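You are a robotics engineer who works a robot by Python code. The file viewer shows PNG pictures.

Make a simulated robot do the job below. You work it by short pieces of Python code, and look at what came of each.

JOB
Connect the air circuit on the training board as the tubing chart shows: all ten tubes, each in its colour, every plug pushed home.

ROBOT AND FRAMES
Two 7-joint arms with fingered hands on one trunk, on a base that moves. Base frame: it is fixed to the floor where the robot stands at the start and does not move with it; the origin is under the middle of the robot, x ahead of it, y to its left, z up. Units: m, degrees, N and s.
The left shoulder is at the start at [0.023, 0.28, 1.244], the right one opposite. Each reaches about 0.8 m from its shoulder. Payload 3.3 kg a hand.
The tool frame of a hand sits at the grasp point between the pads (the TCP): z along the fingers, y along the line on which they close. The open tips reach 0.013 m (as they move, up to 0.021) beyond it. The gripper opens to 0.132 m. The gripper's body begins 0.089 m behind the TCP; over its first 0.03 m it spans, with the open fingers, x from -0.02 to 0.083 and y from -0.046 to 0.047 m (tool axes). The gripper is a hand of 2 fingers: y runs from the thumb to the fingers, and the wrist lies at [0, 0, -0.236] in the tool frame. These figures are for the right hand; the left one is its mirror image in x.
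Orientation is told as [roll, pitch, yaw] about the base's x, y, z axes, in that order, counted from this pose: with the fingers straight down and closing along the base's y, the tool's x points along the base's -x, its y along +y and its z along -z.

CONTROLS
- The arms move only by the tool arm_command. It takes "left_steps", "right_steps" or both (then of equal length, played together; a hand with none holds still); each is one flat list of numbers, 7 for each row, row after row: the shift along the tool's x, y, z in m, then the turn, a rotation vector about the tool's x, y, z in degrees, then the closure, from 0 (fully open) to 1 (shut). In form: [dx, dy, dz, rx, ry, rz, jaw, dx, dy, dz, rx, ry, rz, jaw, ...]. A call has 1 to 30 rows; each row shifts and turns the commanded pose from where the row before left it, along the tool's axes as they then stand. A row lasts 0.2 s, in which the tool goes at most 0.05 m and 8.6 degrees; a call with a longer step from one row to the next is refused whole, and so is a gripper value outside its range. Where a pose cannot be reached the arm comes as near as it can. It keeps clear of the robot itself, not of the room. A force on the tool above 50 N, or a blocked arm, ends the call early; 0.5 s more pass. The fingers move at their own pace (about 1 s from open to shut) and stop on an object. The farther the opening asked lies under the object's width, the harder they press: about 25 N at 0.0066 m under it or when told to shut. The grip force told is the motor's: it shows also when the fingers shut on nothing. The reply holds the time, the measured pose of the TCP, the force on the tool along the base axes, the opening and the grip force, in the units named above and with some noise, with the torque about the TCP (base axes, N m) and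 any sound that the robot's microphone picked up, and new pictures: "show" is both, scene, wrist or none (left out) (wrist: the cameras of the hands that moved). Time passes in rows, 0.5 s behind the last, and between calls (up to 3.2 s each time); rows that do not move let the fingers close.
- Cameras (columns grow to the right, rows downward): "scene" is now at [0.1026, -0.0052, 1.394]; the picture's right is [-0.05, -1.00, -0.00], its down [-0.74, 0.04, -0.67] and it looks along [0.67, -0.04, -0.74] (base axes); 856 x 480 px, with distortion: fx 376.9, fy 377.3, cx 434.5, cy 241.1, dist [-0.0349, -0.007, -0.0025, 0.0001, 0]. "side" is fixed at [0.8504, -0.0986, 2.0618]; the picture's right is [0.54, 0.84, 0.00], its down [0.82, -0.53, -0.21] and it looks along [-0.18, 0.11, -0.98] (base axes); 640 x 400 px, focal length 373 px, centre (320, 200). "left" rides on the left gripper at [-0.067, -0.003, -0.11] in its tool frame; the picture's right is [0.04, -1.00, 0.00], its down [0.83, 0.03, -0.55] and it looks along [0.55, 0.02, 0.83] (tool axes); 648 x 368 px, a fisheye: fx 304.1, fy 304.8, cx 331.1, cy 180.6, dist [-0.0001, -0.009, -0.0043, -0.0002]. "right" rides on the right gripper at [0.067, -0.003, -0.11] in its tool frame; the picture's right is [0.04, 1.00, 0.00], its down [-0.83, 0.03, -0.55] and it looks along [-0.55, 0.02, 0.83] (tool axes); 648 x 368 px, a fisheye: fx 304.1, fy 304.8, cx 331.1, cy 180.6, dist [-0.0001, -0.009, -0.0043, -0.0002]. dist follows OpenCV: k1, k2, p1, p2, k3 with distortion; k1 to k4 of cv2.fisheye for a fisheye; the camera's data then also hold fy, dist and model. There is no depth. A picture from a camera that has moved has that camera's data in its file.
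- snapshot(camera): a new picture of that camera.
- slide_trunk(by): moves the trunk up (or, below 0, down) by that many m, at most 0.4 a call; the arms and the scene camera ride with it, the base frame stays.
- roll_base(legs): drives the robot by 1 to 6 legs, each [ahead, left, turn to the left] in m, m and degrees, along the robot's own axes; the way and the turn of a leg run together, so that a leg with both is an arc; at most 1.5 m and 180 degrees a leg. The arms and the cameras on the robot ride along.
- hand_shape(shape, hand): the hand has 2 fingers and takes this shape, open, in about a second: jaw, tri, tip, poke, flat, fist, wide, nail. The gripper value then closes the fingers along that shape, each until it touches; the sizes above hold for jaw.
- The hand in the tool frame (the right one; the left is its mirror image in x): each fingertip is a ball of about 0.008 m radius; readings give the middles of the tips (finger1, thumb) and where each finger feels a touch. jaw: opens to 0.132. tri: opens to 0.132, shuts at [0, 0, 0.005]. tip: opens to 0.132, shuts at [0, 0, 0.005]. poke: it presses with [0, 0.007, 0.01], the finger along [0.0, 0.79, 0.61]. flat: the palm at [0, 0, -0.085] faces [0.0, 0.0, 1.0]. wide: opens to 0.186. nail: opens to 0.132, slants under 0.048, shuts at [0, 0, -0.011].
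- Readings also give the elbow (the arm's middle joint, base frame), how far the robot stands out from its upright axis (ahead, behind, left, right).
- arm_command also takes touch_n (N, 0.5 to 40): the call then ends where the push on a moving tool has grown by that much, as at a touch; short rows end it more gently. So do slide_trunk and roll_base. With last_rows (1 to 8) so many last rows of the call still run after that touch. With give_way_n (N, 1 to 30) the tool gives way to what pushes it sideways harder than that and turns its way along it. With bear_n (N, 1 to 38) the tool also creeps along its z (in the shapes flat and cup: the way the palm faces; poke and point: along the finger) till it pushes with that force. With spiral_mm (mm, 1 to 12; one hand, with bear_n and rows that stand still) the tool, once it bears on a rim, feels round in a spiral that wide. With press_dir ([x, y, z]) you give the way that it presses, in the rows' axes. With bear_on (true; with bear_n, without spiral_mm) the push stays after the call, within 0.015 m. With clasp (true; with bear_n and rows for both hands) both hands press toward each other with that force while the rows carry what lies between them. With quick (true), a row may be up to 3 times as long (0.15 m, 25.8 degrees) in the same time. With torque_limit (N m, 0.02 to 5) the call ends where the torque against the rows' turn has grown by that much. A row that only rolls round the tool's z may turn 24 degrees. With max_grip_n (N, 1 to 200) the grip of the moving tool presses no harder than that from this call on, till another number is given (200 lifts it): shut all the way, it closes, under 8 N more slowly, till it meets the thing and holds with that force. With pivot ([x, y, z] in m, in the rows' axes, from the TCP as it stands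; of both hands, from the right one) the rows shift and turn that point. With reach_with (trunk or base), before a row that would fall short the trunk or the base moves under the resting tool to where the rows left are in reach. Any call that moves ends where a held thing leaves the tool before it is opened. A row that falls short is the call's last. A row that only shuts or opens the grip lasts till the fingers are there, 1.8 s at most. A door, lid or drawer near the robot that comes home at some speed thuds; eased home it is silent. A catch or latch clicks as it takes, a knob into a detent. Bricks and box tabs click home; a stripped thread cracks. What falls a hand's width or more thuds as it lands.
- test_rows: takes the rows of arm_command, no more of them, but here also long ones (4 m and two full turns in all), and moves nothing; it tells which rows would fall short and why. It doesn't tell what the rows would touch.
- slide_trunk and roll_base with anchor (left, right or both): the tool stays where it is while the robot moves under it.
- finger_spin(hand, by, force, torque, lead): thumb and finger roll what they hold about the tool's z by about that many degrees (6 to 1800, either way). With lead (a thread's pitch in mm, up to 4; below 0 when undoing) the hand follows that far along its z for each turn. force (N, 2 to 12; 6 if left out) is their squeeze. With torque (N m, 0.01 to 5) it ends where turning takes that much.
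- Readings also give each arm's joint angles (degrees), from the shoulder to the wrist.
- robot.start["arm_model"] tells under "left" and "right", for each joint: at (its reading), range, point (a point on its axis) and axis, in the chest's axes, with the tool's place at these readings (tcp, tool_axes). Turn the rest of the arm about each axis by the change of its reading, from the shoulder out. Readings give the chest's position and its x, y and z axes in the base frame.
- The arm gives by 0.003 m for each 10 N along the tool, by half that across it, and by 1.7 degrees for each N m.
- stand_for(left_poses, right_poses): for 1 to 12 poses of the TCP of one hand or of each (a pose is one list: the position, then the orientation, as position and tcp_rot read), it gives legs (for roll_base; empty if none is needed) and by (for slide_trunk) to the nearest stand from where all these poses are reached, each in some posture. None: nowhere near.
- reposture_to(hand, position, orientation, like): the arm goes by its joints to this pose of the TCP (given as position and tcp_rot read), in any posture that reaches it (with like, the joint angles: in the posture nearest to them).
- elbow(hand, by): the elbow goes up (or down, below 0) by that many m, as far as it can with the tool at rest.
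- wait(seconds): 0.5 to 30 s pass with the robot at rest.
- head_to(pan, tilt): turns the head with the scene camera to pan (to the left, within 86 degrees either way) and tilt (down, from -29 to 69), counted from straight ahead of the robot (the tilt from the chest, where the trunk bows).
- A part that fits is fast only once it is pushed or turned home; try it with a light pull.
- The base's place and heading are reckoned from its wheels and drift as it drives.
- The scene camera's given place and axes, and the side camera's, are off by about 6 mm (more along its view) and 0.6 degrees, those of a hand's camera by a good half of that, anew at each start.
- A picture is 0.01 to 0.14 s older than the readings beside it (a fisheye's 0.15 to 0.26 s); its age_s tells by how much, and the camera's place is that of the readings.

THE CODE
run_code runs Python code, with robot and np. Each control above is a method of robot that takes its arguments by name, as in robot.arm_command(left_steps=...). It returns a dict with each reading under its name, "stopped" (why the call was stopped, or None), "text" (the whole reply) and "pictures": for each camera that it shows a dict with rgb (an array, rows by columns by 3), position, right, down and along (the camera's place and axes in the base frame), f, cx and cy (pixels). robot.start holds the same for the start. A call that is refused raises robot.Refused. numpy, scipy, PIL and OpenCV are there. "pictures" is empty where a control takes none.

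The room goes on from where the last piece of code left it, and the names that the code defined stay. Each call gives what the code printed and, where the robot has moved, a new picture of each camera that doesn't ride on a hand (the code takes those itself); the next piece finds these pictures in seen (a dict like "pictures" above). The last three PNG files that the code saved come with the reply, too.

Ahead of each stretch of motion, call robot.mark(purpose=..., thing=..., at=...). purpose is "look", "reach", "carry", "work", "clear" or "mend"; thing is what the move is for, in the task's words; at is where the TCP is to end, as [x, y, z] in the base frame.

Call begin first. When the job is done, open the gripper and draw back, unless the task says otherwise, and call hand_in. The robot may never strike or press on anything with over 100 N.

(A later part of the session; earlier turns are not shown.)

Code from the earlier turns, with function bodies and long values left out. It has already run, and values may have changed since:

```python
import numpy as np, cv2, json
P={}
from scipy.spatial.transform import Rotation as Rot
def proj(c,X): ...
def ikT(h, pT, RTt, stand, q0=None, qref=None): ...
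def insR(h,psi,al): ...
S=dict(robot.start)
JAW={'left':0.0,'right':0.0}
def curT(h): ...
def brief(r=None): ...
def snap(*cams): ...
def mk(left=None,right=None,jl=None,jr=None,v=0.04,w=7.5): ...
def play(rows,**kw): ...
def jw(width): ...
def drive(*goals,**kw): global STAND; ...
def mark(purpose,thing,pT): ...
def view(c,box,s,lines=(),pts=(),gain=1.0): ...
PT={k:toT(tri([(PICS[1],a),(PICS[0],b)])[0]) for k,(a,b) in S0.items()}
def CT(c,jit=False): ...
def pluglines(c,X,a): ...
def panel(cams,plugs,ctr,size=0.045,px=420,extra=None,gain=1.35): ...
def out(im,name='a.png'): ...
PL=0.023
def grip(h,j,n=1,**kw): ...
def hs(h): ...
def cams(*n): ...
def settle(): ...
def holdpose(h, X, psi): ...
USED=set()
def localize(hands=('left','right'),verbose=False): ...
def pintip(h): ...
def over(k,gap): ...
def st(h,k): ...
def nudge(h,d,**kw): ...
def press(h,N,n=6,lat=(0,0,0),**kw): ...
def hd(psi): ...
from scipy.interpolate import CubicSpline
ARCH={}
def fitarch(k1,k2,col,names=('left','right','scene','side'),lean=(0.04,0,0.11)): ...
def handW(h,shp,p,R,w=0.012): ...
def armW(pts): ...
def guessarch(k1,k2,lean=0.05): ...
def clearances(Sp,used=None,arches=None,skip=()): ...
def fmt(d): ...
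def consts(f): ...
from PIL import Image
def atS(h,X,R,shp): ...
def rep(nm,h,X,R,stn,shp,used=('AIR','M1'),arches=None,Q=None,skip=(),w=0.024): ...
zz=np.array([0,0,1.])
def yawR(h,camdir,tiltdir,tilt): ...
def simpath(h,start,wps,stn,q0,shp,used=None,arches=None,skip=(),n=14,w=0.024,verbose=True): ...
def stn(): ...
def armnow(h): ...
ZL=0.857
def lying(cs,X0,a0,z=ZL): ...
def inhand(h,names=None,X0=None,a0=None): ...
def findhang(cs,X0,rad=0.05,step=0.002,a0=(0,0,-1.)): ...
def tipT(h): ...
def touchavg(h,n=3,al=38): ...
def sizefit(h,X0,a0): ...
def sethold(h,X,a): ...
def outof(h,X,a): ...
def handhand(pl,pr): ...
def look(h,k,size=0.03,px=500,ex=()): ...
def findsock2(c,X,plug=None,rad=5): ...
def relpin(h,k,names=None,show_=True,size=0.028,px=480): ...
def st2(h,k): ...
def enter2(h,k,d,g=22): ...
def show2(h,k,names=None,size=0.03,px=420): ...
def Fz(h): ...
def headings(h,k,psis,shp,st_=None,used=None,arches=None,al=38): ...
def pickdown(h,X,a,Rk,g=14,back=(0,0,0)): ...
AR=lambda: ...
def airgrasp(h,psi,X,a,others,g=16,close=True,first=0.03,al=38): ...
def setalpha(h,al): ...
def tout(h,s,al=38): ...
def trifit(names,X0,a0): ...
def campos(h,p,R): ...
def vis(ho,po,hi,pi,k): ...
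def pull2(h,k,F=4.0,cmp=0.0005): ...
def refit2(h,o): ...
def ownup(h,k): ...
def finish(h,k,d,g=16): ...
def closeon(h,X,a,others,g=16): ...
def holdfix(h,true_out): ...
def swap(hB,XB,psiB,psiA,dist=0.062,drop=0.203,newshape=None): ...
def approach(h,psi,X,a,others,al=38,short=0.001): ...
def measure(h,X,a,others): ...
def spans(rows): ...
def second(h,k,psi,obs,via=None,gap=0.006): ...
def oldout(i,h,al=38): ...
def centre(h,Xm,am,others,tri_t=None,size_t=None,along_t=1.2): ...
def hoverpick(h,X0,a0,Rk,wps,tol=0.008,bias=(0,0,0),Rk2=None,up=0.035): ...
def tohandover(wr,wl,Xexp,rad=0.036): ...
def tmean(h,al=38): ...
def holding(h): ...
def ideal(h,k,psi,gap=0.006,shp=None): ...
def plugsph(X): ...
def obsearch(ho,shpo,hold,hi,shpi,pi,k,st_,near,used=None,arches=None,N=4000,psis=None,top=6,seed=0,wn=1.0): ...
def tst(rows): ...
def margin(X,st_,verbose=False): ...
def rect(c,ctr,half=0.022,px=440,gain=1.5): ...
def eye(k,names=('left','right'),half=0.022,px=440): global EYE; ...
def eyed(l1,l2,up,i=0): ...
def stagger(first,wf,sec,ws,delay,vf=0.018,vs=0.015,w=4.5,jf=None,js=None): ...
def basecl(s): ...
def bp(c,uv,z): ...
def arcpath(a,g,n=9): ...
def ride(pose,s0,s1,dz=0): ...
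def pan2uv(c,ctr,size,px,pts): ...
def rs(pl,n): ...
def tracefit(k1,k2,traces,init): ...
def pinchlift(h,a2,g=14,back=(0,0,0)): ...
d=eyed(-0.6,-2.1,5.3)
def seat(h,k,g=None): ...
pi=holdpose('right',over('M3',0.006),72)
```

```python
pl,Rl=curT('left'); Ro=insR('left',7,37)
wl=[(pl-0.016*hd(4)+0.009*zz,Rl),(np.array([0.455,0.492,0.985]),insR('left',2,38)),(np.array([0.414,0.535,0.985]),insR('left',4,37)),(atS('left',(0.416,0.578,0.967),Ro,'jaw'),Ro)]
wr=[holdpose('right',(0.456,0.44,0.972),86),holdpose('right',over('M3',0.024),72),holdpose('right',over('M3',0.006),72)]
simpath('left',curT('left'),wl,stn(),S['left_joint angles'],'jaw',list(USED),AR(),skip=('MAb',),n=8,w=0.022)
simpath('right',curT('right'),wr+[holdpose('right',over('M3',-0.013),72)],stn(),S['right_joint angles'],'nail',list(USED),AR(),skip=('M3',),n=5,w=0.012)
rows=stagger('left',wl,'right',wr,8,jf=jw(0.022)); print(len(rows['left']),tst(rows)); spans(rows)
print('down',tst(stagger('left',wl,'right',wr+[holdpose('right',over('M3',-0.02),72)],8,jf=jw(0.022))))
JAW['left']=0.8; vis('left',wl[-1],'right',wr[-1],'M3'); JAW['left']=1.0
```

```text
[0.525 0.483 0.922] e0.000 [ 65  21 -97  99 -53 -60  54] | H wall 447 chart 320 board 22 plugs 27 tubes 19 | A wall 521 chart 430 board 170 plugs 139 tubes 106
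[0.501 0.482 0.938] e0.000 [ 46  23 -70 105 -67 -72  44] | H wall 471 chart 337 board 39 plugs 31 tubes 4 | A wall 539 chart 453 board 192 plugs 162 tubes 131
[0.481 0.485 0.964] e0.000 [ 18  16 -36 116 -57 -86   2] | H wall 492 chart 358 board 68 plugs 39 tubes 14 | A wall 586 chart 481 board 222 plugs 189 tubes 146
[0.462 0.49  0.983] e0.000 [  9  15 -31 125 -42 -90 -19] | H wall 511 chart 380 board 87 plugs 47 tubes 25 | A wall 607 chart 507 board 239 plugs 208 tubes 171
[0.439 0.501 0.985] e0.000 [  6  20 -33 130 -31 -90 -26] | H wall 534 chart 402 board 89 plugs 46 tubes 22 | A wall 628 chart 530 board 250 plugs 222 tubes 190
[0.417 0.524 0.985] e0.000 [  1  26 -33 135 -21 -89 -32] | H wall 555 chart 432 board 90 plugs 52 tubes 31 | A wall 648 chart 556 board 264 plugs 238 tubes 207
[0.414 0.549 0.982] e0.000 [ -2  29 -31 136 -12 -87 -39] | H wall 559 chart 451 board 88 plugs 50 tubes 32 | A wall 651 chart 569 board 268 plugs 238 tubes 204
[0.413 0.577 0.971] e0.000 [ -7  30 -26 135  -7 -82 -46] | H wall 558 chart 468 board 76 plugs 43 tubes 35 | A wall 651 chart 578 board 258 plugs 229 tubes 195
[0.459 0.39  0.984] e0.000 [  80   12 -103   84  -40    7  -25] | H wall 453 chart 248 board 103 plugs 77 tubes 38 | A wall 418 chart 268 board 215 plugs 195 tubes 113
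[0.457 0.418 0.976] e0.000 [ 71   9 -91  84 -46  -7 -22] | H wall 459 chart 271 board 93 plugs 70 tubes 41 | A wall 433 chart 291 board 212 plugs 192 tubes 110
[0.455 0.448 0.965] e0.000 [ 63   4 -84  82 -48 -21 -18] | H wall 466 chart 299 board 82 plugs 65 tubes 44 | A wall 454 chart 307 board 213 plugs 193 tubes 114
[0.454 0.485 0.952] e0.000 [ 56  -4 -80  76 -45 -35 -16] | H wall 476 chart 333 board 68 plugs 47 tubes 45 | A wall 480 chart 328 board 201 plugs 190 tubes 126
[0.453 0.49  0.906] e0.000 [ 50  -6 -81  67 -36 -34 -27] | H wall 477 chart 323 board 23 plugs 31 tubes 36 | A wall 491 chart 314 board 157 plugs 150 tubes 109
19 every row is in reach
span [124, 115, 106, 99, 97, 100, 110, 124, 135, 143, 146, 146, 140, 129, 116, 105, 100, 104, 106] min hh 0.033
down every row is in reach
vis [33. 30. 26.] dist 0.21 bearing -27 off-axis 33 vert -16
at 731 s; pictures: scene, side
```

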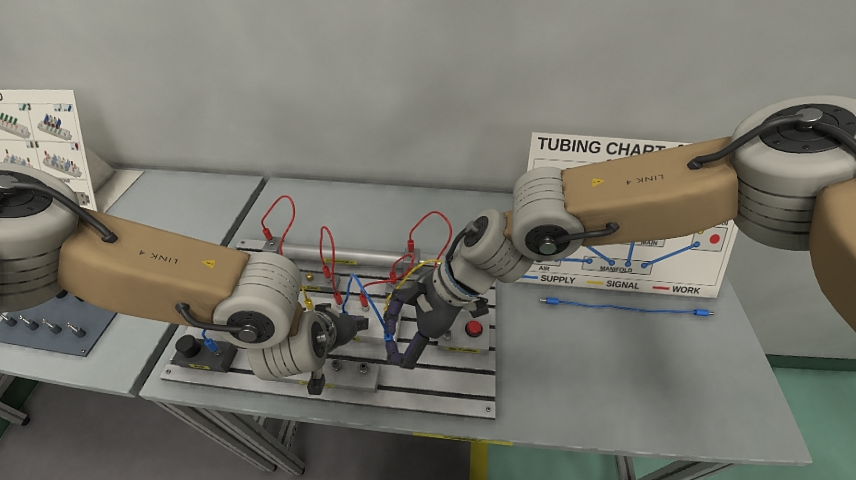

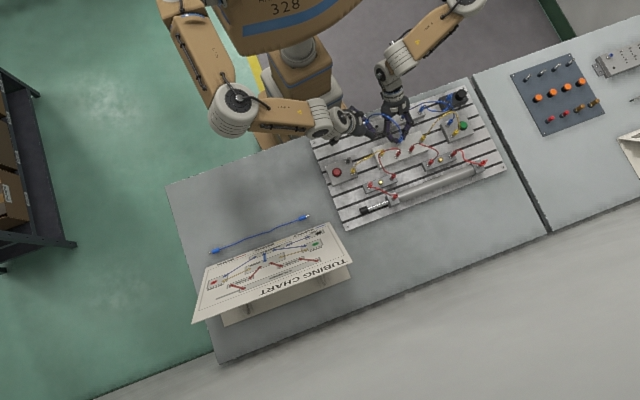

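```python
wl=[(pl-0.014*hd(4)+0.018*zz-[0,0.002,0],Rl),(np.array([0.475,0.478,0.99]),insR('left',4,38)),(np.array([0.418,0.525,0.992]),insR('left',5,37)),(atS('left',(0.416,0.578,0.967),Ro,'jaw'),Ro)]
simpath('left',curT('left'),wl,stn(),S['left_joint angles'],'jaw',list(USED),AR(),skip=('MAb',),n=10,w=0.022)
rows=stagger('left',wl,'right',wr,9,jf=jw(0.022)); t_=tst(rows); print(t_); spans(rows)
if 'every row' in t_:
    mark('clear','blue plug',wl[-1][0]); grip('left',jw(0.022),n=1)
    rows=stagger('left',wl,'right',wr,9)
    mark('carry','blue tube',wr[-1][0]); play(rows); settle(); snap('left','right','scene'); print(tout('right',S)); brief()
    print('own',ownup('right','M3'),'model',(pintip('right')-PT['M3'])*1e3); eye('M3',('right','left'))
```

```text
[0.525 0.483 0.922] e0.000 [ 65  21 -97  99 -53 -60  54] | H wall 447 chart 320 board 22 plugs 27 tubes 19 | A wall 521 chart 430 board 170 plugs 139 tubes 106
[0.511 0.48  0.941] e0.000 [ 49  22 -72 103 -68 -70  46] | H wall 462 chart 331 board 41 plugs 39 tubes 13 | A wall 530 chart 445 board 192 plugs 162 tubes 129
[0.497 0.479 0.964] e0.000 [ 22  14 -37 112 -59 -86   5] | H wall 475 chart 344 board 66 plugs 50 tubes 17 | A wall 568 chart 464 board 218 plugs 185 tubes 138
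[0.483 0.478 0.986] e0.000 [ 15  12 -33 119 -44 -92 -14] | H wall 489 chart 359 board 90 plugs 60 tubes 33 | A wall 585 chart 483 board 232 plugs 198 tubes 158
[0.467 0.48  0.991] e0.000 [ 13  16 -37 124 -34 -93 -20] | H wall 506 chart 372 board 94 plugs 58 tubes 36 | A wall 601 chart 498 board 240 plugs 207 tubes 172
[0.444 0.493 0.991] e0.000 [ 10  20 -39 129 -26 -94 -24] | H wall 528 chart 395 board 95 plugs 54 tubes 29 | A wall 623 chart 522 board 250 plugs 221 tubes 188
[0.424 0.513 0.992] e0.000 [  6  26 -39 134 -19 -93 -29] | H wall 548 chart 422 board 96 plugs 56 tubes 30 | A wall 642 chart 546 board 262 plugs 236 tubes 206
[0.417 0.532 0.991] e0.000 [  4  29 -38 136 -12 -91 -35] | H wall 555 chart 439 board 96 plugs 58 tubes 35 | A wall 648 chart 560 board 268 plugs 242 tubes 210
[0.414 0.553 0.983] e0.000 [  0  32 -36 136  -6 -88 -39] | H wall 558 chart 453 board 89 plugs 51 tubes 31 | A wall 650 chart 569 board 268 plugs 238 tubes 204
[0.413 0.577 0.971] e0.000 [ -6  32 -29 135  -2 -82 -47] | H wall 558 chart 468 board 76 plugs 43 tubes 35 | A wall 651 chart 578 board 258 plugs 229 tubes 195
every row is in reach
span [124, 113, 103, 95, 91, 90, 97, 109, 125, 137, 144, 146, 145, 140, 129, 116, 105, 100, 104, 106] min hh 0.029
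out [1.  1.7] al [3.3 3. ] apart 23.7 g 15.7
t 738.6 stopped: None
left T [0.414  0.5771 0.9724] z [ 0.6   0.07 -0.8 ] F [-0.7, 0.4, 0.0] w 0.0216 g 0.0 q [  93   18 -138  134  -69  -64  117]
right T [0.4531 0.4915 0.9254] z [ 0.19  0.58 -0.79] F [-0.2, 0.5, 0.2] w 0.0074 g 15.7 q [  73  -10 -114   73  -27  -20   10]
own (np.float64(-2.5561760162473233), np.float64(6.252971787125671), np.float64(0.9054380686388893)) model [-0.2302  1.6954  5.9488]
at 739 s; pictures: scene, side, a.png
```

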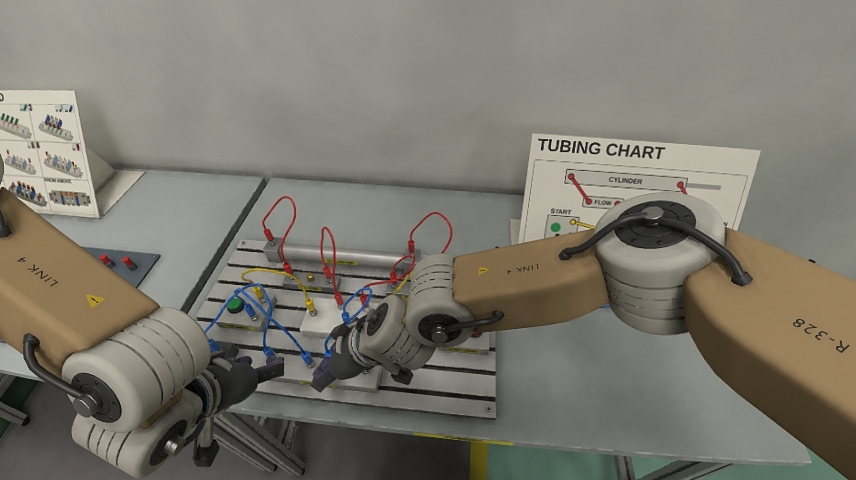

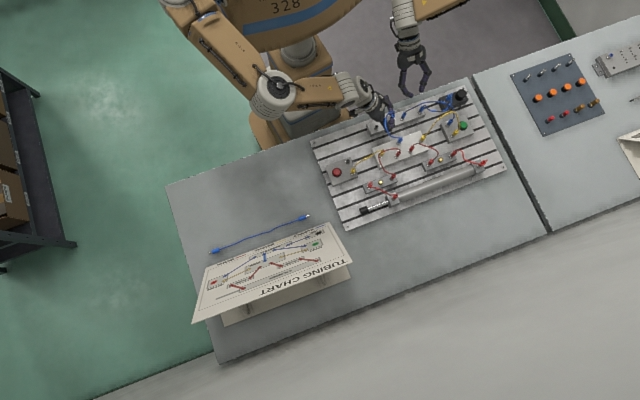

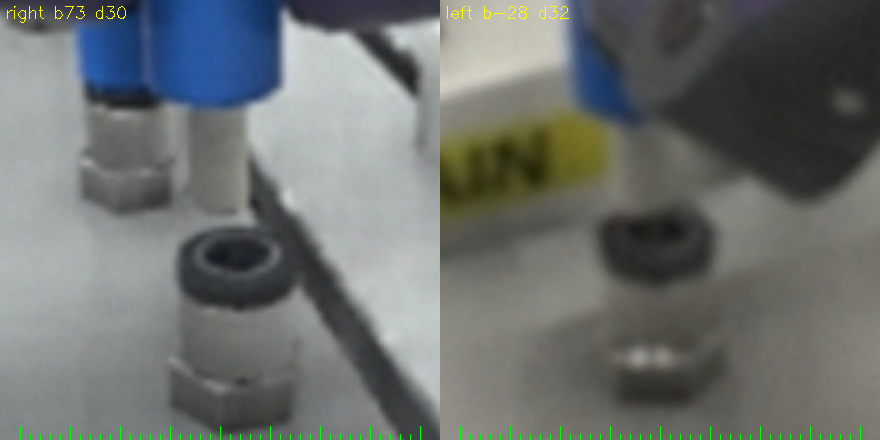

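```python
d=eyed(-1.9,-1.3,5.4); e=enter2('right','M3',d,g=17); print(ownup('right','M3'),tout('right',S)); eye('M3',('right','left')); Image.open('a.png').save('c.png')
if e[2]<-0.003 and np.linalg.norm(e[:2])<0.0025: print(seat('right','M3'),tout('right',S))
```

```text
[-1.3  2.2  5.2]
STOP stopped in row 9 (right hand): the force on the tool changed by as much as was asked; the commanded pose now lies on the row's line, as far along as the tool got
right M3 pin-socket [ 1.7 -0.1 -4.5] F [-0.8  0.1  0. ] g 16.9 w 0.0074 touch [[0.0003, 0.0054, -0.0063], [-0.0012, -0.0065, -0.0094]] heard None
(np.float64(-0.061552440482736344), np.float64(-5.427692689000091), np.float64(0.8964296257633019)) out [3.4 1.8] al [5. 1.] apart 24.6 g 16.9
heard snap None
right pin-socket mm [  3.1  -0.4 -16.7] F [-1.6563 -1.5485 11.81  ] w 0.0105 g 17.1 touch [[0.0026, 0.0065, -0.0064], [0.0009, -0.0065, -0.0085]]
out [1.9 2.6] al [7.  3.7] apart 24.0 g 17.1 [-2.2, -0.9, 15.2]
pull M3 F0 15.2 -> -0.2 heard None
False out [0.9 2.2] al [4.5 2.2] apart 24.3 g 16.9
at 746 s; pictures: scene, side, c.png, a.png, b.png
```

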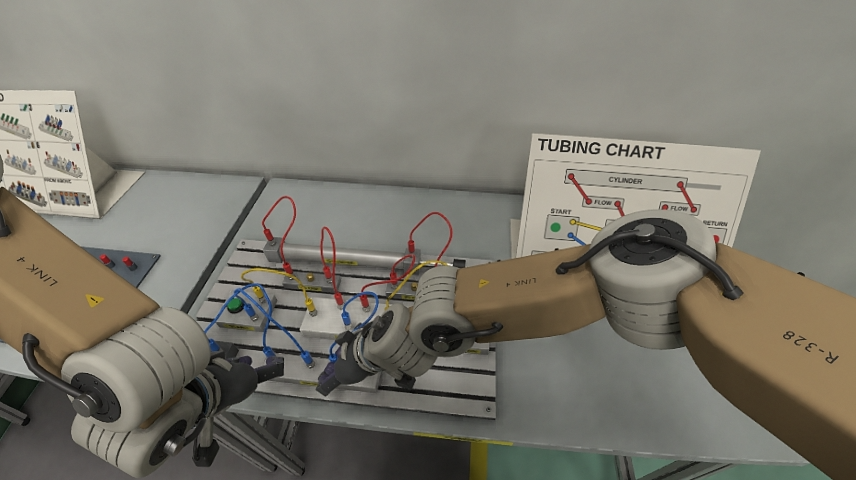

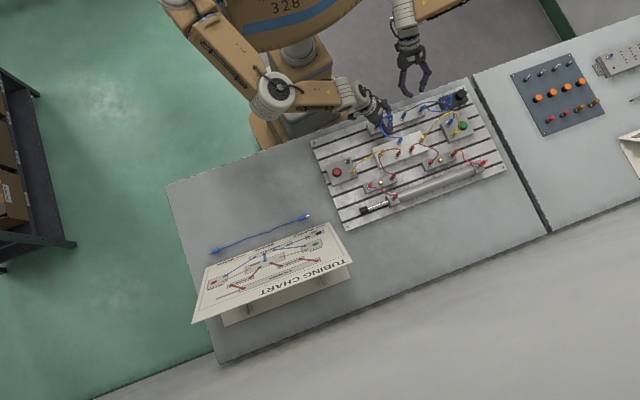

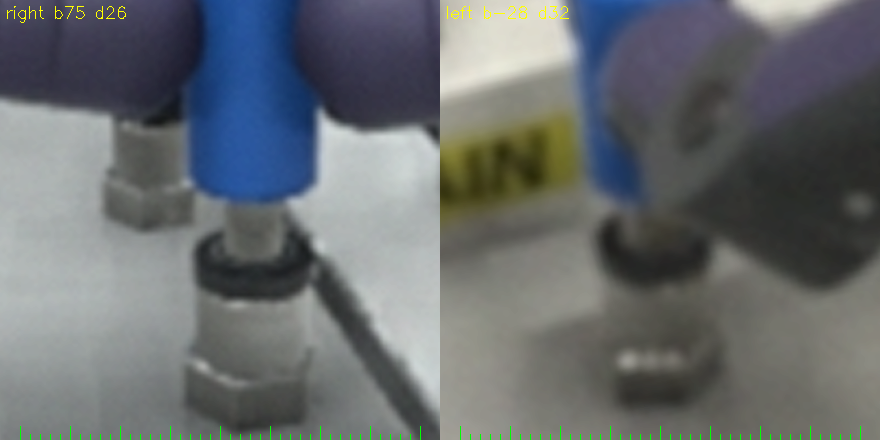

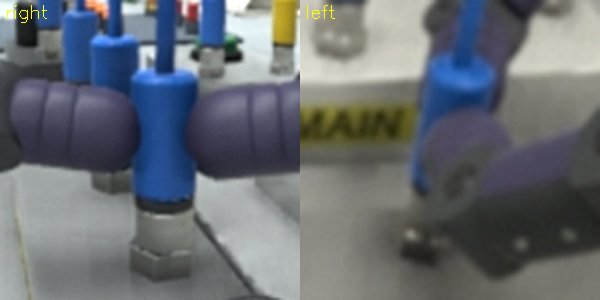

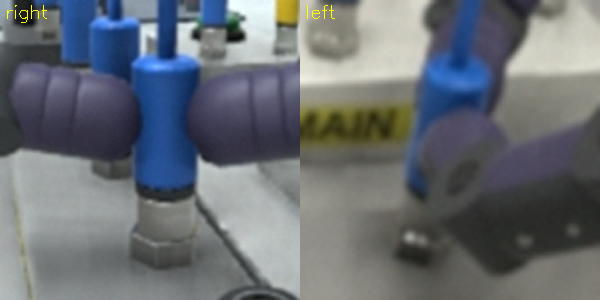

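```python
nudge('right',zz*0.002,v=0.004); print('heard' in S['text'],Fz('right'),S['right_contact_force'],tout('right',S)); snap('left','right','scene','side')
out(panel(cams('right','left'),[],PT['M3']+[0,0,0.008],size=0.03,px=300))
X0=np.array([0.6465,0.103,ZL]); s0=stn()
for psi in (-90,-80,-72,-65):
    for al,roll in ((6,0),(15,0),(25,0),(10,4)):
        R=insR('right',psi,al); R=Rot.from_rotvec(np.cross([0,0,-1.],hd(psi+90))*np.radians(roll)).as_matrix()@R
        p=atS('right',X0+0.002*zz,R,'nail'); cl=clearances(handW('right','nail',p,R,0.024)); o=[]
        for cz in (1.35,1.28,1.22):
            q,e,_,pts=ikT('right',p,R,(*s0[:3],cz),q0=[64,26,-87,65,-75,-22,125],qref=[64,26,-87,65,-70,-22,125]); o.append('%.2f e%.3f el%d ch%d'%(cz,e,q[3],clearances(armW(pts))['chart']*1e3))
        print(psi,al,roll,'chart %.0f board %.0f'%(cl['chart']*1e3,cl['board']*1e3),o)
```

```text
False -2.9 [-1.0, -1.5, -2.9] out [2.5 2. ] al [4.4 0.9] apart 24.5 g 16.7
-90 6 0 chart -1 board 77 ['1.35 e0.019 el10 ch107', '1.28 e0.000 el22 ch86', '1.22 e0.000 el24 ch86']
-90 15 0 chart -2 board 58 ['1.35 e0.034 el8 ch122', '1.28 e0.017 el14 ch100', '1.22 e0.003 el22 ch87']
-90 25 0 chart -3 board 39 ['1.35 e0.025 el2 ch105', '1.28 e0.000 el12 ch77', '1.22 e0.028 el16 ch103']
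-90 10 4 chart 3 board 71 ['1.35 e0.000 el12 ch98', '1.28 e0.000 el19 ch98', '1.22 e0.000 el27 ch98']
-80 6 0 chart -0 board 79 ['1.35 e0.016 el10 ch107', '1.28 e0.000 el23 ch89', '1.22 e0.000 el26 ch89']
-80 15 0 chart 0 board 61 ['1.35 e0.026 el11 ch120', '1.28 e0.006 el15 ch99', '1.22 e0.000 el23 ch91']
-80 25 0 chart 0 board 42 ['1.35 e0.013 el3 ch105', '1.28 e0.000 el13 ch92', '1.22 e0.012 el15 ch102']
-80 10 4 chart 3 board 68 ['1.35 e0.007 el10 ch111', '1.28 e0.000 el20 ch104', '1.22 e0.000 el38 ch104']
-72 6 0 chart 2 board 77 ['1.35 e0.013 el11 ch106', '1.28 e0.000 el23 ch92', '1.22 e0.000 el29 ch92']
-72 15 0 chart 3 board 57 ['1.35 e0.018 el13 ch119', '1.28 e0.000 el21 ch98', '1.22 e0.000 el24 ch98']
-72 25 0 chart 3 board 35 ['1.35 e0.001 el11 ch104', '1.28 e0.000 el12 ch102', '1.22 e0.000 el19 ch102']
-72 10 4 chart 5 board 66 ['1.35 e0.001 el17 ch109', '1.28 e0.000 el31 ch108', '1.22 e0.000 el44 ch108']
-65 6 0 chart 4 board 76 ['1.35 e0.010 el12 ch105', '1.28 e0.000 el24 ch94', '1.22 e0.000 el33 ch94']
-65 15 0 chart 5 board 56 ['1.35 e0.013 el12 ch118', '1.28 e0.000 el18 ch104', '1.22 e0.000 el34 ch104']
-65 25 0 chart 5 board 34 ['1.35 e0.000 el13 ch111', '1.28 e0.000 el13 ch111', '1.22 e0.000 el29 ch111']
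-65 10 4 chart 6 board 67 ['1.35 e0.000 el17 ch111', '1.28 e0.000 el37 ch111', '1.22 e0.000 el49 ch111']
at 746 s; pictures: scene, side, a.png
```

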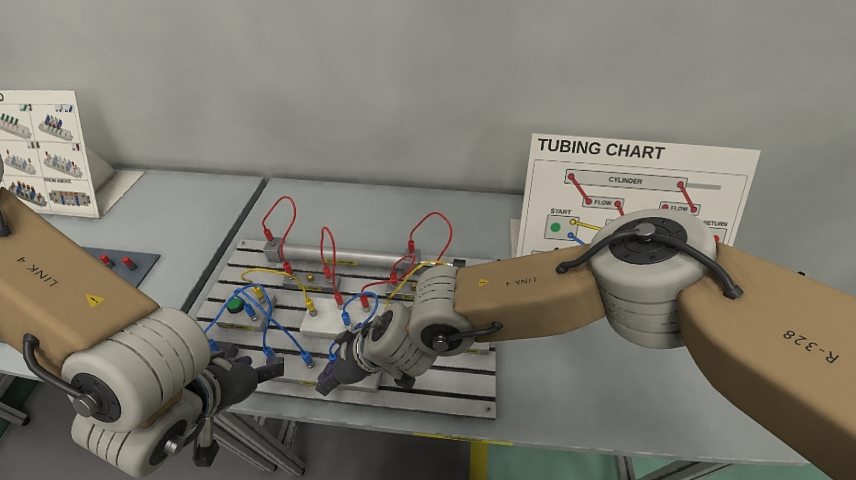

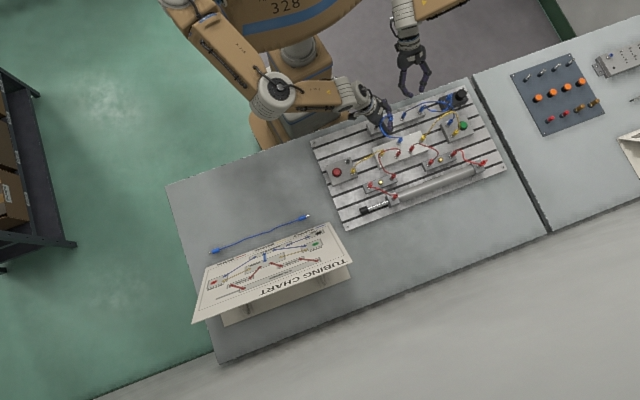

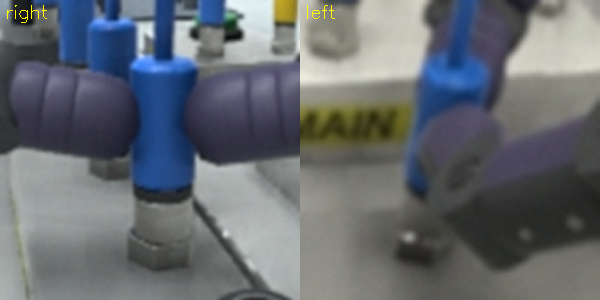

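```python
USED.add('M3')
ims=fitarch('MAb','M3','blue',names=('scene','side','left'),lean=(0.0,-0.04,0.10)); qb=ARCH[('MAb','M3')]; print(qb[::5].round(3))
out(panel(cams('scene','side','left'),[],np.array([0.49,0.47,0.96]),size=0.09,px=400,extra=lambda c:[proj(c,qb)]))
def pickR(psi,al,roll): return Rot.from_rotvec(np.cross([0,0,-1.],hd(psi+90))*np.radians(roll)).as_matrix()@insR('right',psi,al)
Rk=pickR(-74,7,3); pk=atS('right',X0+[-0.003,0,0.002],Rk,'nail'); print(fmt(clearances(handW('right','nail',pk,Rk,0.022))))
for st_ in ((0.10,0.285,17,1.35),(0.11,0.27,17,1.35),(0.115,0.275,20,1.35)):
    print('STAND',st_,basecl(np.array(st_[:3])))
    q,e,_,pts=ikT('right',pk,Rk,st_,q0=[64,26,-87,65,-75,-22,125],qref=[64,26,-87,65,-70,-22,125]); print(' pick',np.round(q),'%.3f'%e)
    for X,psi in (((0.52,0.29,1.06),-18),((0.50,0.33,1.07),-18),((0.50,0.33,1.07),-26)):
        R=insR('left',psi,38); p=atS('left',X,R,'jaw'); q,e,_,pts=ikT('left',p,R,st_,q0=[90,-10,-100,100,-75,-40,85],qref=[90,-5,-100,100,-70,-40,85]); print(' left grasp',X,psi,np.round(q),'%.3f'%e,fmt(clearances(handW('left','jaw',p,R,0.022))))
    headings('left','M4',[10,20,30],'jaw',st_); headings('right','REb',[25,40],'nail',st_)
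```

```text
apex [0.493  0.4445 1.0332] max u 0.5384732222534184
[[0.53  0.483 0.928]
 [0.537 0.475 0.96 ]
 [0.536 0.453 0.988]
 [0.521 0.44  1.016]
 [0.493 0.444 1.033]
 [0.471 0.452 1.01 ]
 [0.463 0.464 0.979]
 [0.458 0.481 0.95 ]]
wall 281 chart 7 board 73 plugs 105 tubes 97
STAND (0.1, 0.285, 17, 1.35) (np.float64(302.2582729042723), np.float64(160.61911853828047))
 pick [ 67.  20. -92.  40. -66. -14. 110.] 0.000
 left grasp (0.52, 0.29, 1.06) -18 [  92.  -14. -100.   88.  -63.  -33.   63.] 0.000 wall 451 chart 262 board 157 plugs 130 tubes 50
 left grasp (0.5, 0.33, 1.07) -18 [  95.   -7. -100.  102.  -66.  -34.   69.] 0.000 wall 471 chart 298 board 177 plugs 147 tubes 66
 left grasp (0.5, 0.33, 1.07) -26 [  94.   -1. -100.  103.  -59.  -32.   55.] 0.000 wall 469 chart 301 board 178 plugs 147 tubes 64
left M4 10 e0.000 [ 40  12 -79 100 -41 -83  25] | H board 20 plugs 12 tubes 17 | A tubes 128 chart 449
left M4 20 e0.000 [ 37   7 -77  96 -37 -91  26] | H board 20 plugs 17 tubes 22 | A tubes 121 chart 432
left M4 30 e0.000 [ 36   3 -76  91 -31 -97  28] | H board 20 plugs 20 tubes 25 | A tubes 115 chart 414
right REb 25 e0.000 [ 47  24 -84 101 -32 -69  20] | H board 14 plugs 22 tubes 28 | A tubes 132 chart 290
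right REb 40 e0.000 [ 41  30 -77 103 -25 -57  -5] | H board 14 plugs 18 tubes 24 | A tubes 129 chart 279
STAND (0.11, 0.27, 17, 1.35) (np.float64(284.9899845175995), np.float64(150.6191185382805))
 pick [ 67.  20. -91.  43. -67. -16. 113.] 0.000
 left grasp (0.52, 0.29, 1.06) -18 [  93.  -11. -100.   94.  -64.  -34.   66.] 0.000 wall 451 chart 262 board 157 plugs 130 tubes 50
 left grasp (0.5, 0.33, 1.07) -18 [  96.   -4. -101.  106.  -67.  -35.   72.] 0.000 wall 471 chart 298 board 177 plugs 147 tubes 66
 left grasp (0.5, 0.33, 1.07) -26 [  94.    2. -100.  108.  -60.  -33.   57.] 0.000 wall 469 chart 301 board 178 plugs 147 tubes 64
left M4 10 e0.000 [ 39  15 -79 104 -41 -83  25] | H board 20 plugs 12 tubes 17 | A tubes 128 chart 449
left M4 20 e0.000 [ 36  11 -76 100 -36 -91  25] | H board 20 plugs 17 tubes 22 | A tubes 121 chart 432
left M4 30 e0.000 [ 34   6 -76  96 -31 -98  27] | H board 20 plugs 20 tubes 25 | A tubes 115 chart 414
right REb 25 e0.000 [ 47  21 -85  99 -34 -71  23] | H board 14 plugs 22 tubes 28 | A tubes 132 chart 287
right REb 40 e0.000 [ 41  28 -79 102 -25 -60  -4] | H board 14 plugs 18 tubes 24 | A tubes 129 chart 277
STAND (0.115, 0.275, 20, 1.35) (np.float64(294.2345681936741), np.float64(142.64585122995805))
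 pick [ 65.  28. -89.  55. -68. -19. 119.] 0.000
 left grasp (0.52, 0.29, 1.06) -18 [  92.  -14. -100.   91.  -63.  -34.   63.] 0.000 wall 451 chart 262 board 157 plugs 130 tubes 50
 left grasp (0.5, 0.33, 1.07) -18 [  95.   -7. -100.  104.  -66.  -34.   69.] 0.000 wall 471 chart 298 board 177 plugs 147 tubes 66
 left grasp (0.5, 0.33, 1.07) -26 [ 93.  -1. -99. 105. -59. -32.  54.] 0.000 wall 469 chart 301 board 178 plugs 147 tubes 64
left M4 10 e0.000 [ 41  13 -81 102 -41 -82  25] | H board 20 plugs 12 tubes 17 | A tubes 128 chart 449
left M4 20 e0.000 [ 37   8 -78  98 -37 -90  25] | H board 20 plugs 17 tubes 22 | A tubes 122 chart 432
left M4 30 e0.000 [ 36   3 -77  93 -32 -97  27] | H board 20 plugs 20 tubes 25 | A tubes 116 chart 414
right REb 25 e0.000 [ 46  24 -85 104 -36 -74  27] | H board 14 plugs 22 tubes 28 | A tubes 132 chart 282
right REb 40 e0.000 [ 40  32 -79 107 -21 -62  -4] | H board 14 plugs 18 tubes 24 | A tubes 129 chart 274
at 746 s; pictures: a.png
```

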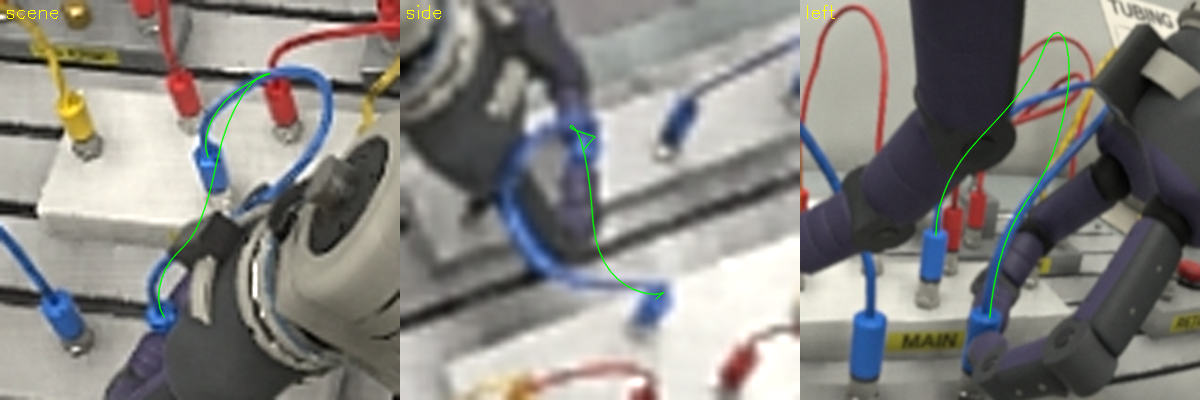

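```python
S0=stn(); SL=(0.11,0.275,19)
ARCH[('MAb','M3')]=CubicSpline([0,.25,.5,.75,1],[PT['MAb']+[0,0,PL],(0.53,0.455,0.985),(0.495,0.41,1.015),(0.458,0.45,0.985),PT['M3']+[0,0,PL]])(np.linspace(0,1,40))
trav=ride((np.array([0.605,0.125,0.945]),insR('right',-55,10)),SL,S0)
Xexp=np.array([0.505,0.325,1.065]); Rw=insR('left',-20,38)
lw=ride((atS('left',Xexp-0.065*hd(-20)+0.003*zz,Rw,'jaw'),Rw),SL,S0); print(trav[0],lw[0])
pr,Rr=curT('right')
wr=[(pr-0.018*hd(72)+0.009*zz,Rr),(np.array([0.43,0.42,0.945]),insR('right',70,38)),(np.array([0.445,0.32,0.975]),insR('right',52,32)),(np.array([0.50,0.18,0.975]),insR('right',0,18)),trav]
wl=[(np.array([0.404,0.50,0.987]),insR('left',-4,37)),(np.array([0.408,0.40,1.03]),insR('left',-18,38)),lw]
simpath('right',curT('right'),wr,stn(),S['right_joint angles'],'nail',list(USED),AR(),skip=('M3',),n=12,w=0.022)
simpath('left',curT('left'),wl,stn(),S['left_joint angles'],'jaw',list(USED),AR(),n=6,w=0.022)
rows=stagger('right',wr,'left',wl,8,vf=0.03,vs=0.024,w=7.5,jf=jw(0.022)); print(len(rows['left']),tst(rows)); spans(rows)
```

```text
[0.5619 0.0515 0.945 ] [0.4409 0.3003 1.0715]
[0.456 0.488 0.907] e0.000 [ 60  -7 -98  68 -32 -26  -9] | H wall 472 chart 321 board 23 plugs 30 tubes -12 | A wall 491 chart 322 board 158 plugs 151 tubes 62
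[0.43  0.424 0.943] e0.000 [ 55   8 -86  95 -42 -42  -8] | H wall 499 chart 307 board 60 plugs 47 tubes 35 | A wall 507 chart 333 board 206 plugs 208 tubes 137
[0.439 0.347 0.971] e0.000 [ 56  16 -80 111 -64 -51  19] | H wall 499 chart 277 board 106 plugs 97 tubes 82 | A wall 501 chart 334 board 243 plugs 252 tubes 197
[0.452 0.293 0.975] e0.000 [ 69  15 -90 115 -77 -48  57] | H wall 499 chart 261 board 108 plugs 101 tubes 105 | A wall 473 chart 335 board 259 plugs 270 tubes 214
[0.467 0.252 0.975] e0.000 [  79   14 -101  116  -79  -40   80] | H wall 496 chart 246 board 103 plugs 107 tubes 117 | A wall 458 chart 345 board 266 plugs 273 tubes 214
[0.482 0.219 0.975] e0.000 [  85   14 -105  114  -78  -34   92] | H wall 489 chart 237 board 102 plugs 111 tubes 113 | A wall 454 chart 354 board 271 plugs 270 tubes 209
[0.496 0.189 0.975] e0.000 [  87   17 -107  112  -78  -28  101] | H wall 469 chart 226 board 100 plugs 116 tubes 105 | A wall 453 chart 341 board 269 plugs 266 tubes 204
[0.51  0.158 0.974] e0.000 [  88   20 -107  109  -78  -24  108] | H wall 452 chart 212 board 105 plugs 126 tubes 103 | A wall 454 chart 322 board 266 plugs 265 tubes 201
[0.523 0.128 0.97 ] e0.000 [  88   23 -107  105  -79  -21  114] | H wall 436 chart 193 board 114 plugs 140 tubes 114 | A wall 443 chart 300 board 263 plugs 262 tubes 200
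[0.536 0.101 0.963] e0.000 [  86   26 -105   99  -79  -19  120] | H wall 414 chart 171 board 131 plugs 159 tubes 137 | A wall 418 chart 276 board 260 plugs 261 tubes 200
[0.549 0.075 0.955] e0.000 [  84   29 -103   92  -80  -17  124] | H wall 390 chart 149 board 149 plugs 185 tubes 157 | A wall 392 chart 250 board 258 plugs 261 tubes 203
[0.562 0.051 0.945] e0.000 [  81   30 -100   82  -81  -14  127] | H wall 367 chart 128 board 166 plugs 185 tubes 154 | A wall 364 chart 222 board 258 plugs 264 tubes 210
[0.414 0.577 0.972] e0.000 [  85   27 -124  133  -79  -65  111] | H wall 558 chart 468 board 77 plugs 43 tubes 34 | A wall 582 chart 565 board 259 plugs 230 tubes 196
[0.405 0.519 0.982] e0.000 [  92    5 -134  136  -84  -61  133] | H wall 568 chart 438 board 90 plugs 55 tubes 41 | A wall 540 chart 553 board 273 plugs 243 tubes 213
[0.405 0.462 1.001] e0.000 [  96   -4 -131  137  -81  -57  131] | H wall 566 chart 407 board 108 plugs 70 tubes 41 | A wall 536 chart 554 board 288 plugs 257 tubes 219
[0.407 0.407 1.027] e0.000 [ 101   -7 -123  136  -77  -51  121] | H wall 561 chart 384 board 132 plugs 107 tubes 48 | A wall 538 chart 545 board 307 plugs 276 tubes 228
[0.418 0.353 1.05 ] e0.000 [ 101   -6 -113  130  -74  -45  104] | H wall 549 chart 361 board 159 plugs 151 tubes 70 | A wall 538 chart 526 board 320 plugs 293 tubes 234
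[0.441 0.3   1.072] e0.000 [  97   -4 -103  120  -71  -38   83] | H wall 525 chart 331 board 187 plugs 172 tubes 103 | A wall 537 chart 497 board 332 plugs 309 tubes 236
24 every row is in reach
span [122, 132, 147, 171, 198, 226, 255, 279, 292, 297, 296, 295, 294, 294, 295, 295, 295, 294, 293, 291, 290, 292, 298, 304] min hh 0.064
at 746 s; pictures: scene, side
```

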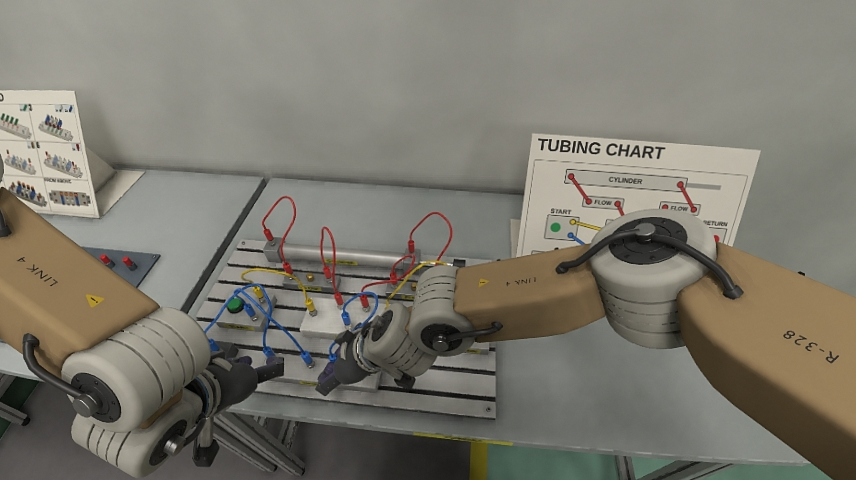

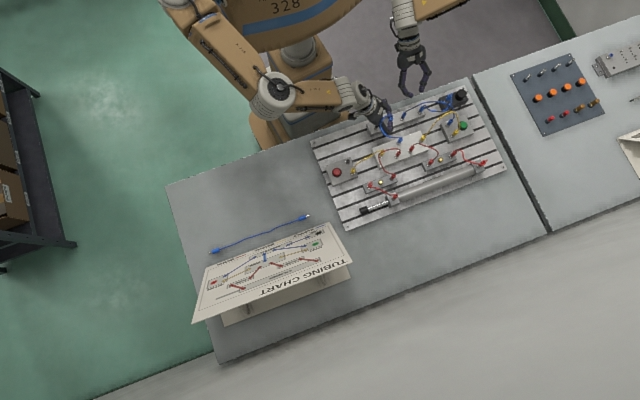

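```python
mark('clear','blue plug',wr[1][0]); grip('right',jw(0.022),n=1)
rows=stagger('right',wr,'left',wl,8,vf=0.027,vs=0.024,w=7.5)
mark('reach','last blue tube on the table',X0); r=play(rows); print(r.get('heard')); snap('scene','side','left')
if not r['stopped'] and np.linalg.norm(curT('right')[0]-trav[0])<0.008 and np.linalg.norm(curT('left')[0]-lw[0])<0.008:
    r=drive(SL); snap('scene','side','left','right'); D=localize(hands=('left',)); print(stn())
brief()
X,a=lying(cams('right'),X0,np.array([0.03,1.,0])); print(X,a)
cr=CT(P['right']); out(view(cr,(0,0,648,368),1.6,pluglines(cr,X,a)+[proj(cr,np.array([[0.687,v_,0.851] for v_ in np.linspace(-0.248,0.177,12)]))])[::-1,::-1].copy())
```

```text
None
base [ 0.111  0.275 18.916] None
scene inliers 1 of 1 shift [ 0.2 -2.6] 0.01
with hands [2.4 4.2] 0.02
(np.float64(0.10876730413195432), np.float64(0.272820915015092), np.float64(18.884048080945995), 1.3505)
t 754.5 stopped: None
left T [0.441  0.3464 1.0704] z [ 0.58 -0.21 -0.79] F [-0.4, 1.2, -0.6] w 0.0216 g 0.0 q [ 106   -7 -111  121  -61  -36   86]
right T [0.6016 0.1226 0.9448] z [ 0.1  -0.14 -0.99] F [-0.7, 0.1, 0.2] w 0.0228 g 0.0 q [  90   28 -116   86  -71   -6  134]
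[0.6448 0.1022 0.857 ] [-0.0054  1.      0.    ]
at 754 s; pictures: scene, side, a.png
```

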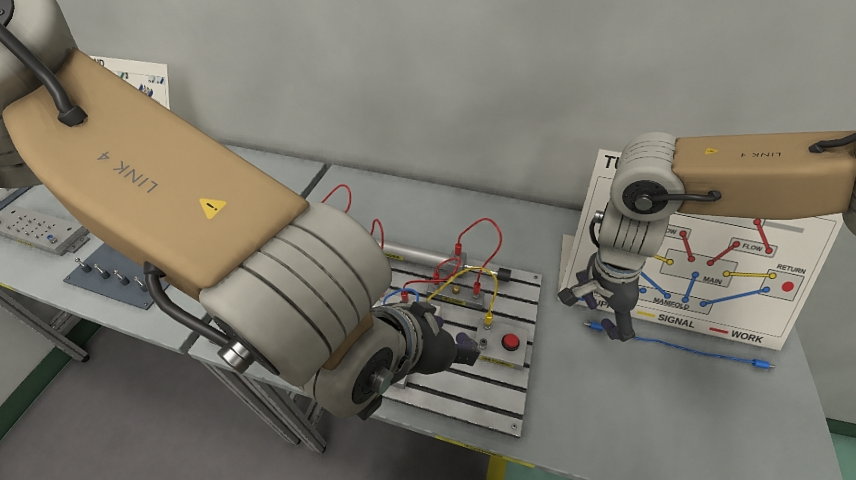

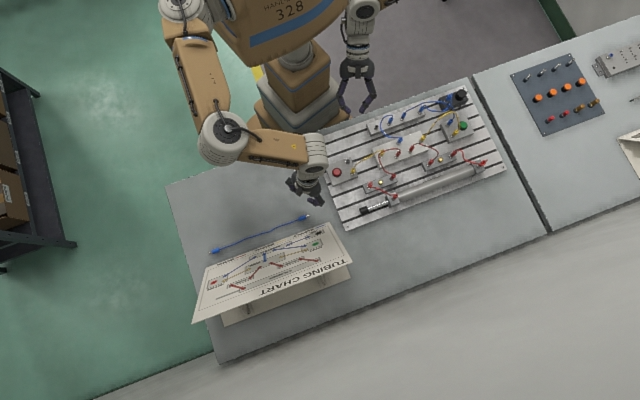

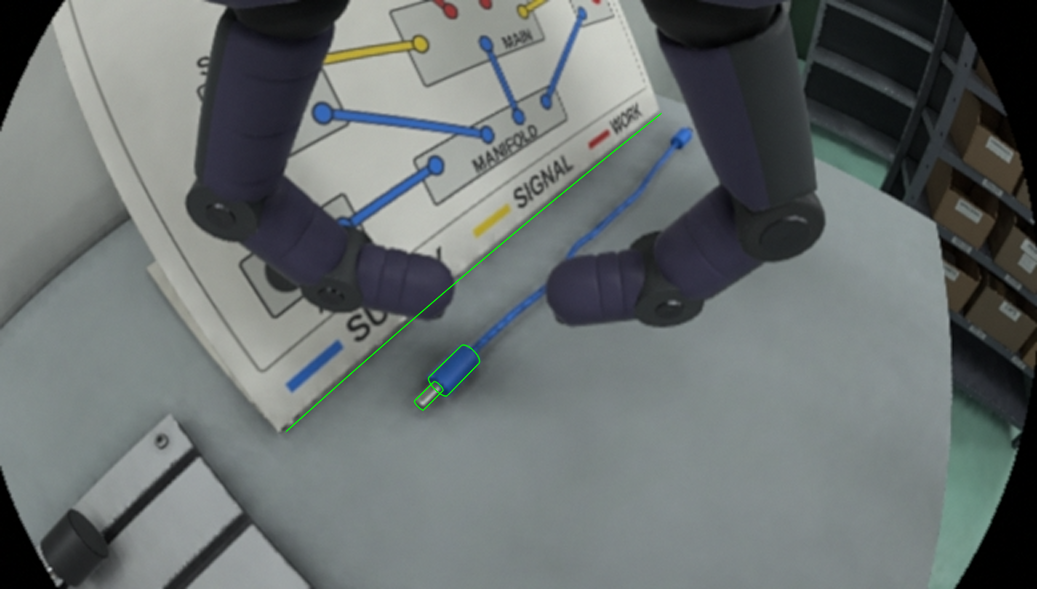

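```python
Rk=pickR(-76,7,3); Xk=atS('right',np.array([X[0]-0.002,X[1]-0.001,0.8565]),Rk,'nail')
print(fmt(clearances(handW('right','nail',Xk+0.0025*zz,Rk,0.022))))
wps=[(Xk+np.array([-0.012,0.006,0.055]),pickR(-70,8,2)),(Xk+0.026*zz,Rk)]
t_=tst(mk(right=wps+[(Xk-0.004*zz,Rk)],v=0.014,w=5)); print(t_)
if 'every row' in t_:
    mark('reach','last blue plug on the table',Xk); play(mk(right=wps,v=0.014,w=5)); settle(); snap('right'); brief()
    X,a=lying(cams('right'),X,a); print(X,a,tipT('right'))
    cr=CT(P['right']); out(view(cr,(0,0,648,368),1.6,pluglines(cr,X,a)+[proj(cr,np.array([[0.687,v_,0.851] for v_ in np.linspace(-0.248,0.177,12)]))])[::-1,::-1].copy())
```

```text
wall 281 chart 7 board 74 plugs 106 tubes 98
every row is in reach
t 757.0 stopped: None
left T [0.4407 0.346  1.0705] z [ 0.58 -0.21 -0.79] F [0.1, -0.1, 0.4] w 0.0216 g 0.2 q [ 106   -7 -111  121  -61  -36   86]
right T [0.6452 0.0983 0.8716] z [ 0.08 -0.11 -0.99] F [-0.2, 1.0, 1.1] w 0.0228 g 0.1 q [  78   25 -115   60  -61   -3  134]
[0.643  0.0954 0.857 ] [ 0.0027  1.     -0.0001] [0.645  0.0999 0.8828]
at 757 s; pictures: scene, side, a.png
```

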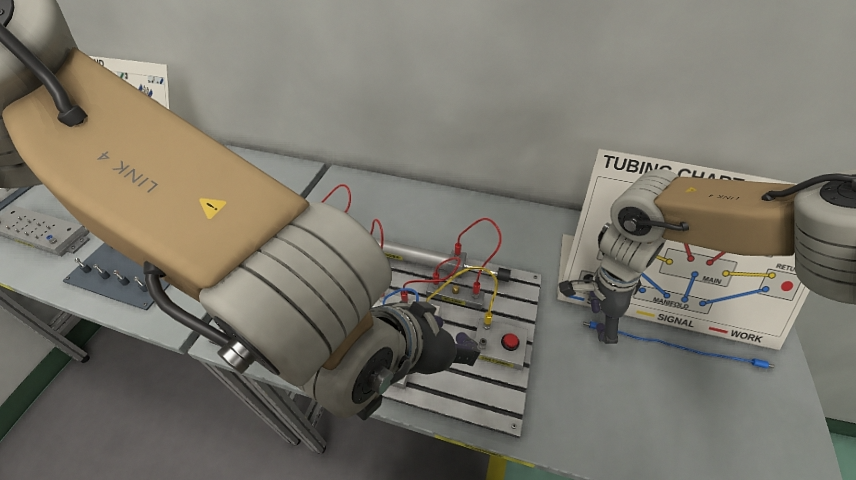

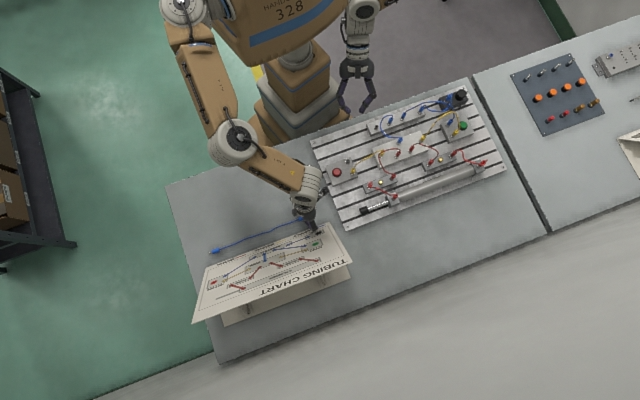

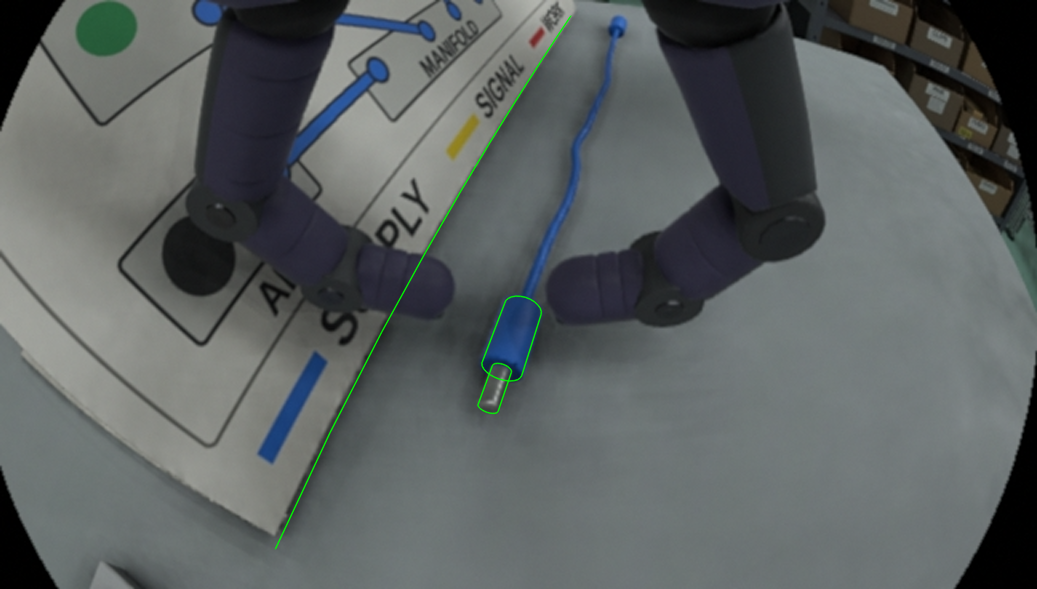

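```python
Xk=atS('right',np.array([X[0]-0.002,X[1]+0.001,0.8565]),Rk,'nail')
mark('reach','last blue plug on the table',Xk)
play(mk(right=[(Xk+0.014*zz,Rk),(Xk+0.007*zz,Rk),(Xk-0.002*zz,Rk)],v=0.004,w=4),touch_n=3)
snap('right'); hs('right')
X2,a2=lying(cams('right'),X,a,z=tipT('right')[2]-0.0027); d_=X2-tipT('right'); Rn=curT('right')[1]
print(tipT('right'),'plug-tips along %.1f side %.1f'%(d_@a2*1e3,d_@Rn[:,1]*1e3))
out(panel(cams('right'),[(X2,a2)],X2,size=0.06,px=500))
```

```text
STOP stopped in row 9 (right hand): the force on the tool changed by as much as was asked; the commanded pose now lies on the row's line, as far along as the tool got
right t 759.4 w 0.0227 g 0.1 tips [[0.0006, 0.02, -0.0115], [-0.0004, -0.0186, -0.0114]] touch [None, [0.0039, -0.0207, -0.0026]] F [0.4, 0.2, 1.1] T [0.6425 0.0969 0.8481]
[0.6423 0.0984 0.8595] plug-tips along -1.7 side 0.1
at 759 s; pictures: scene, side, a.png
```

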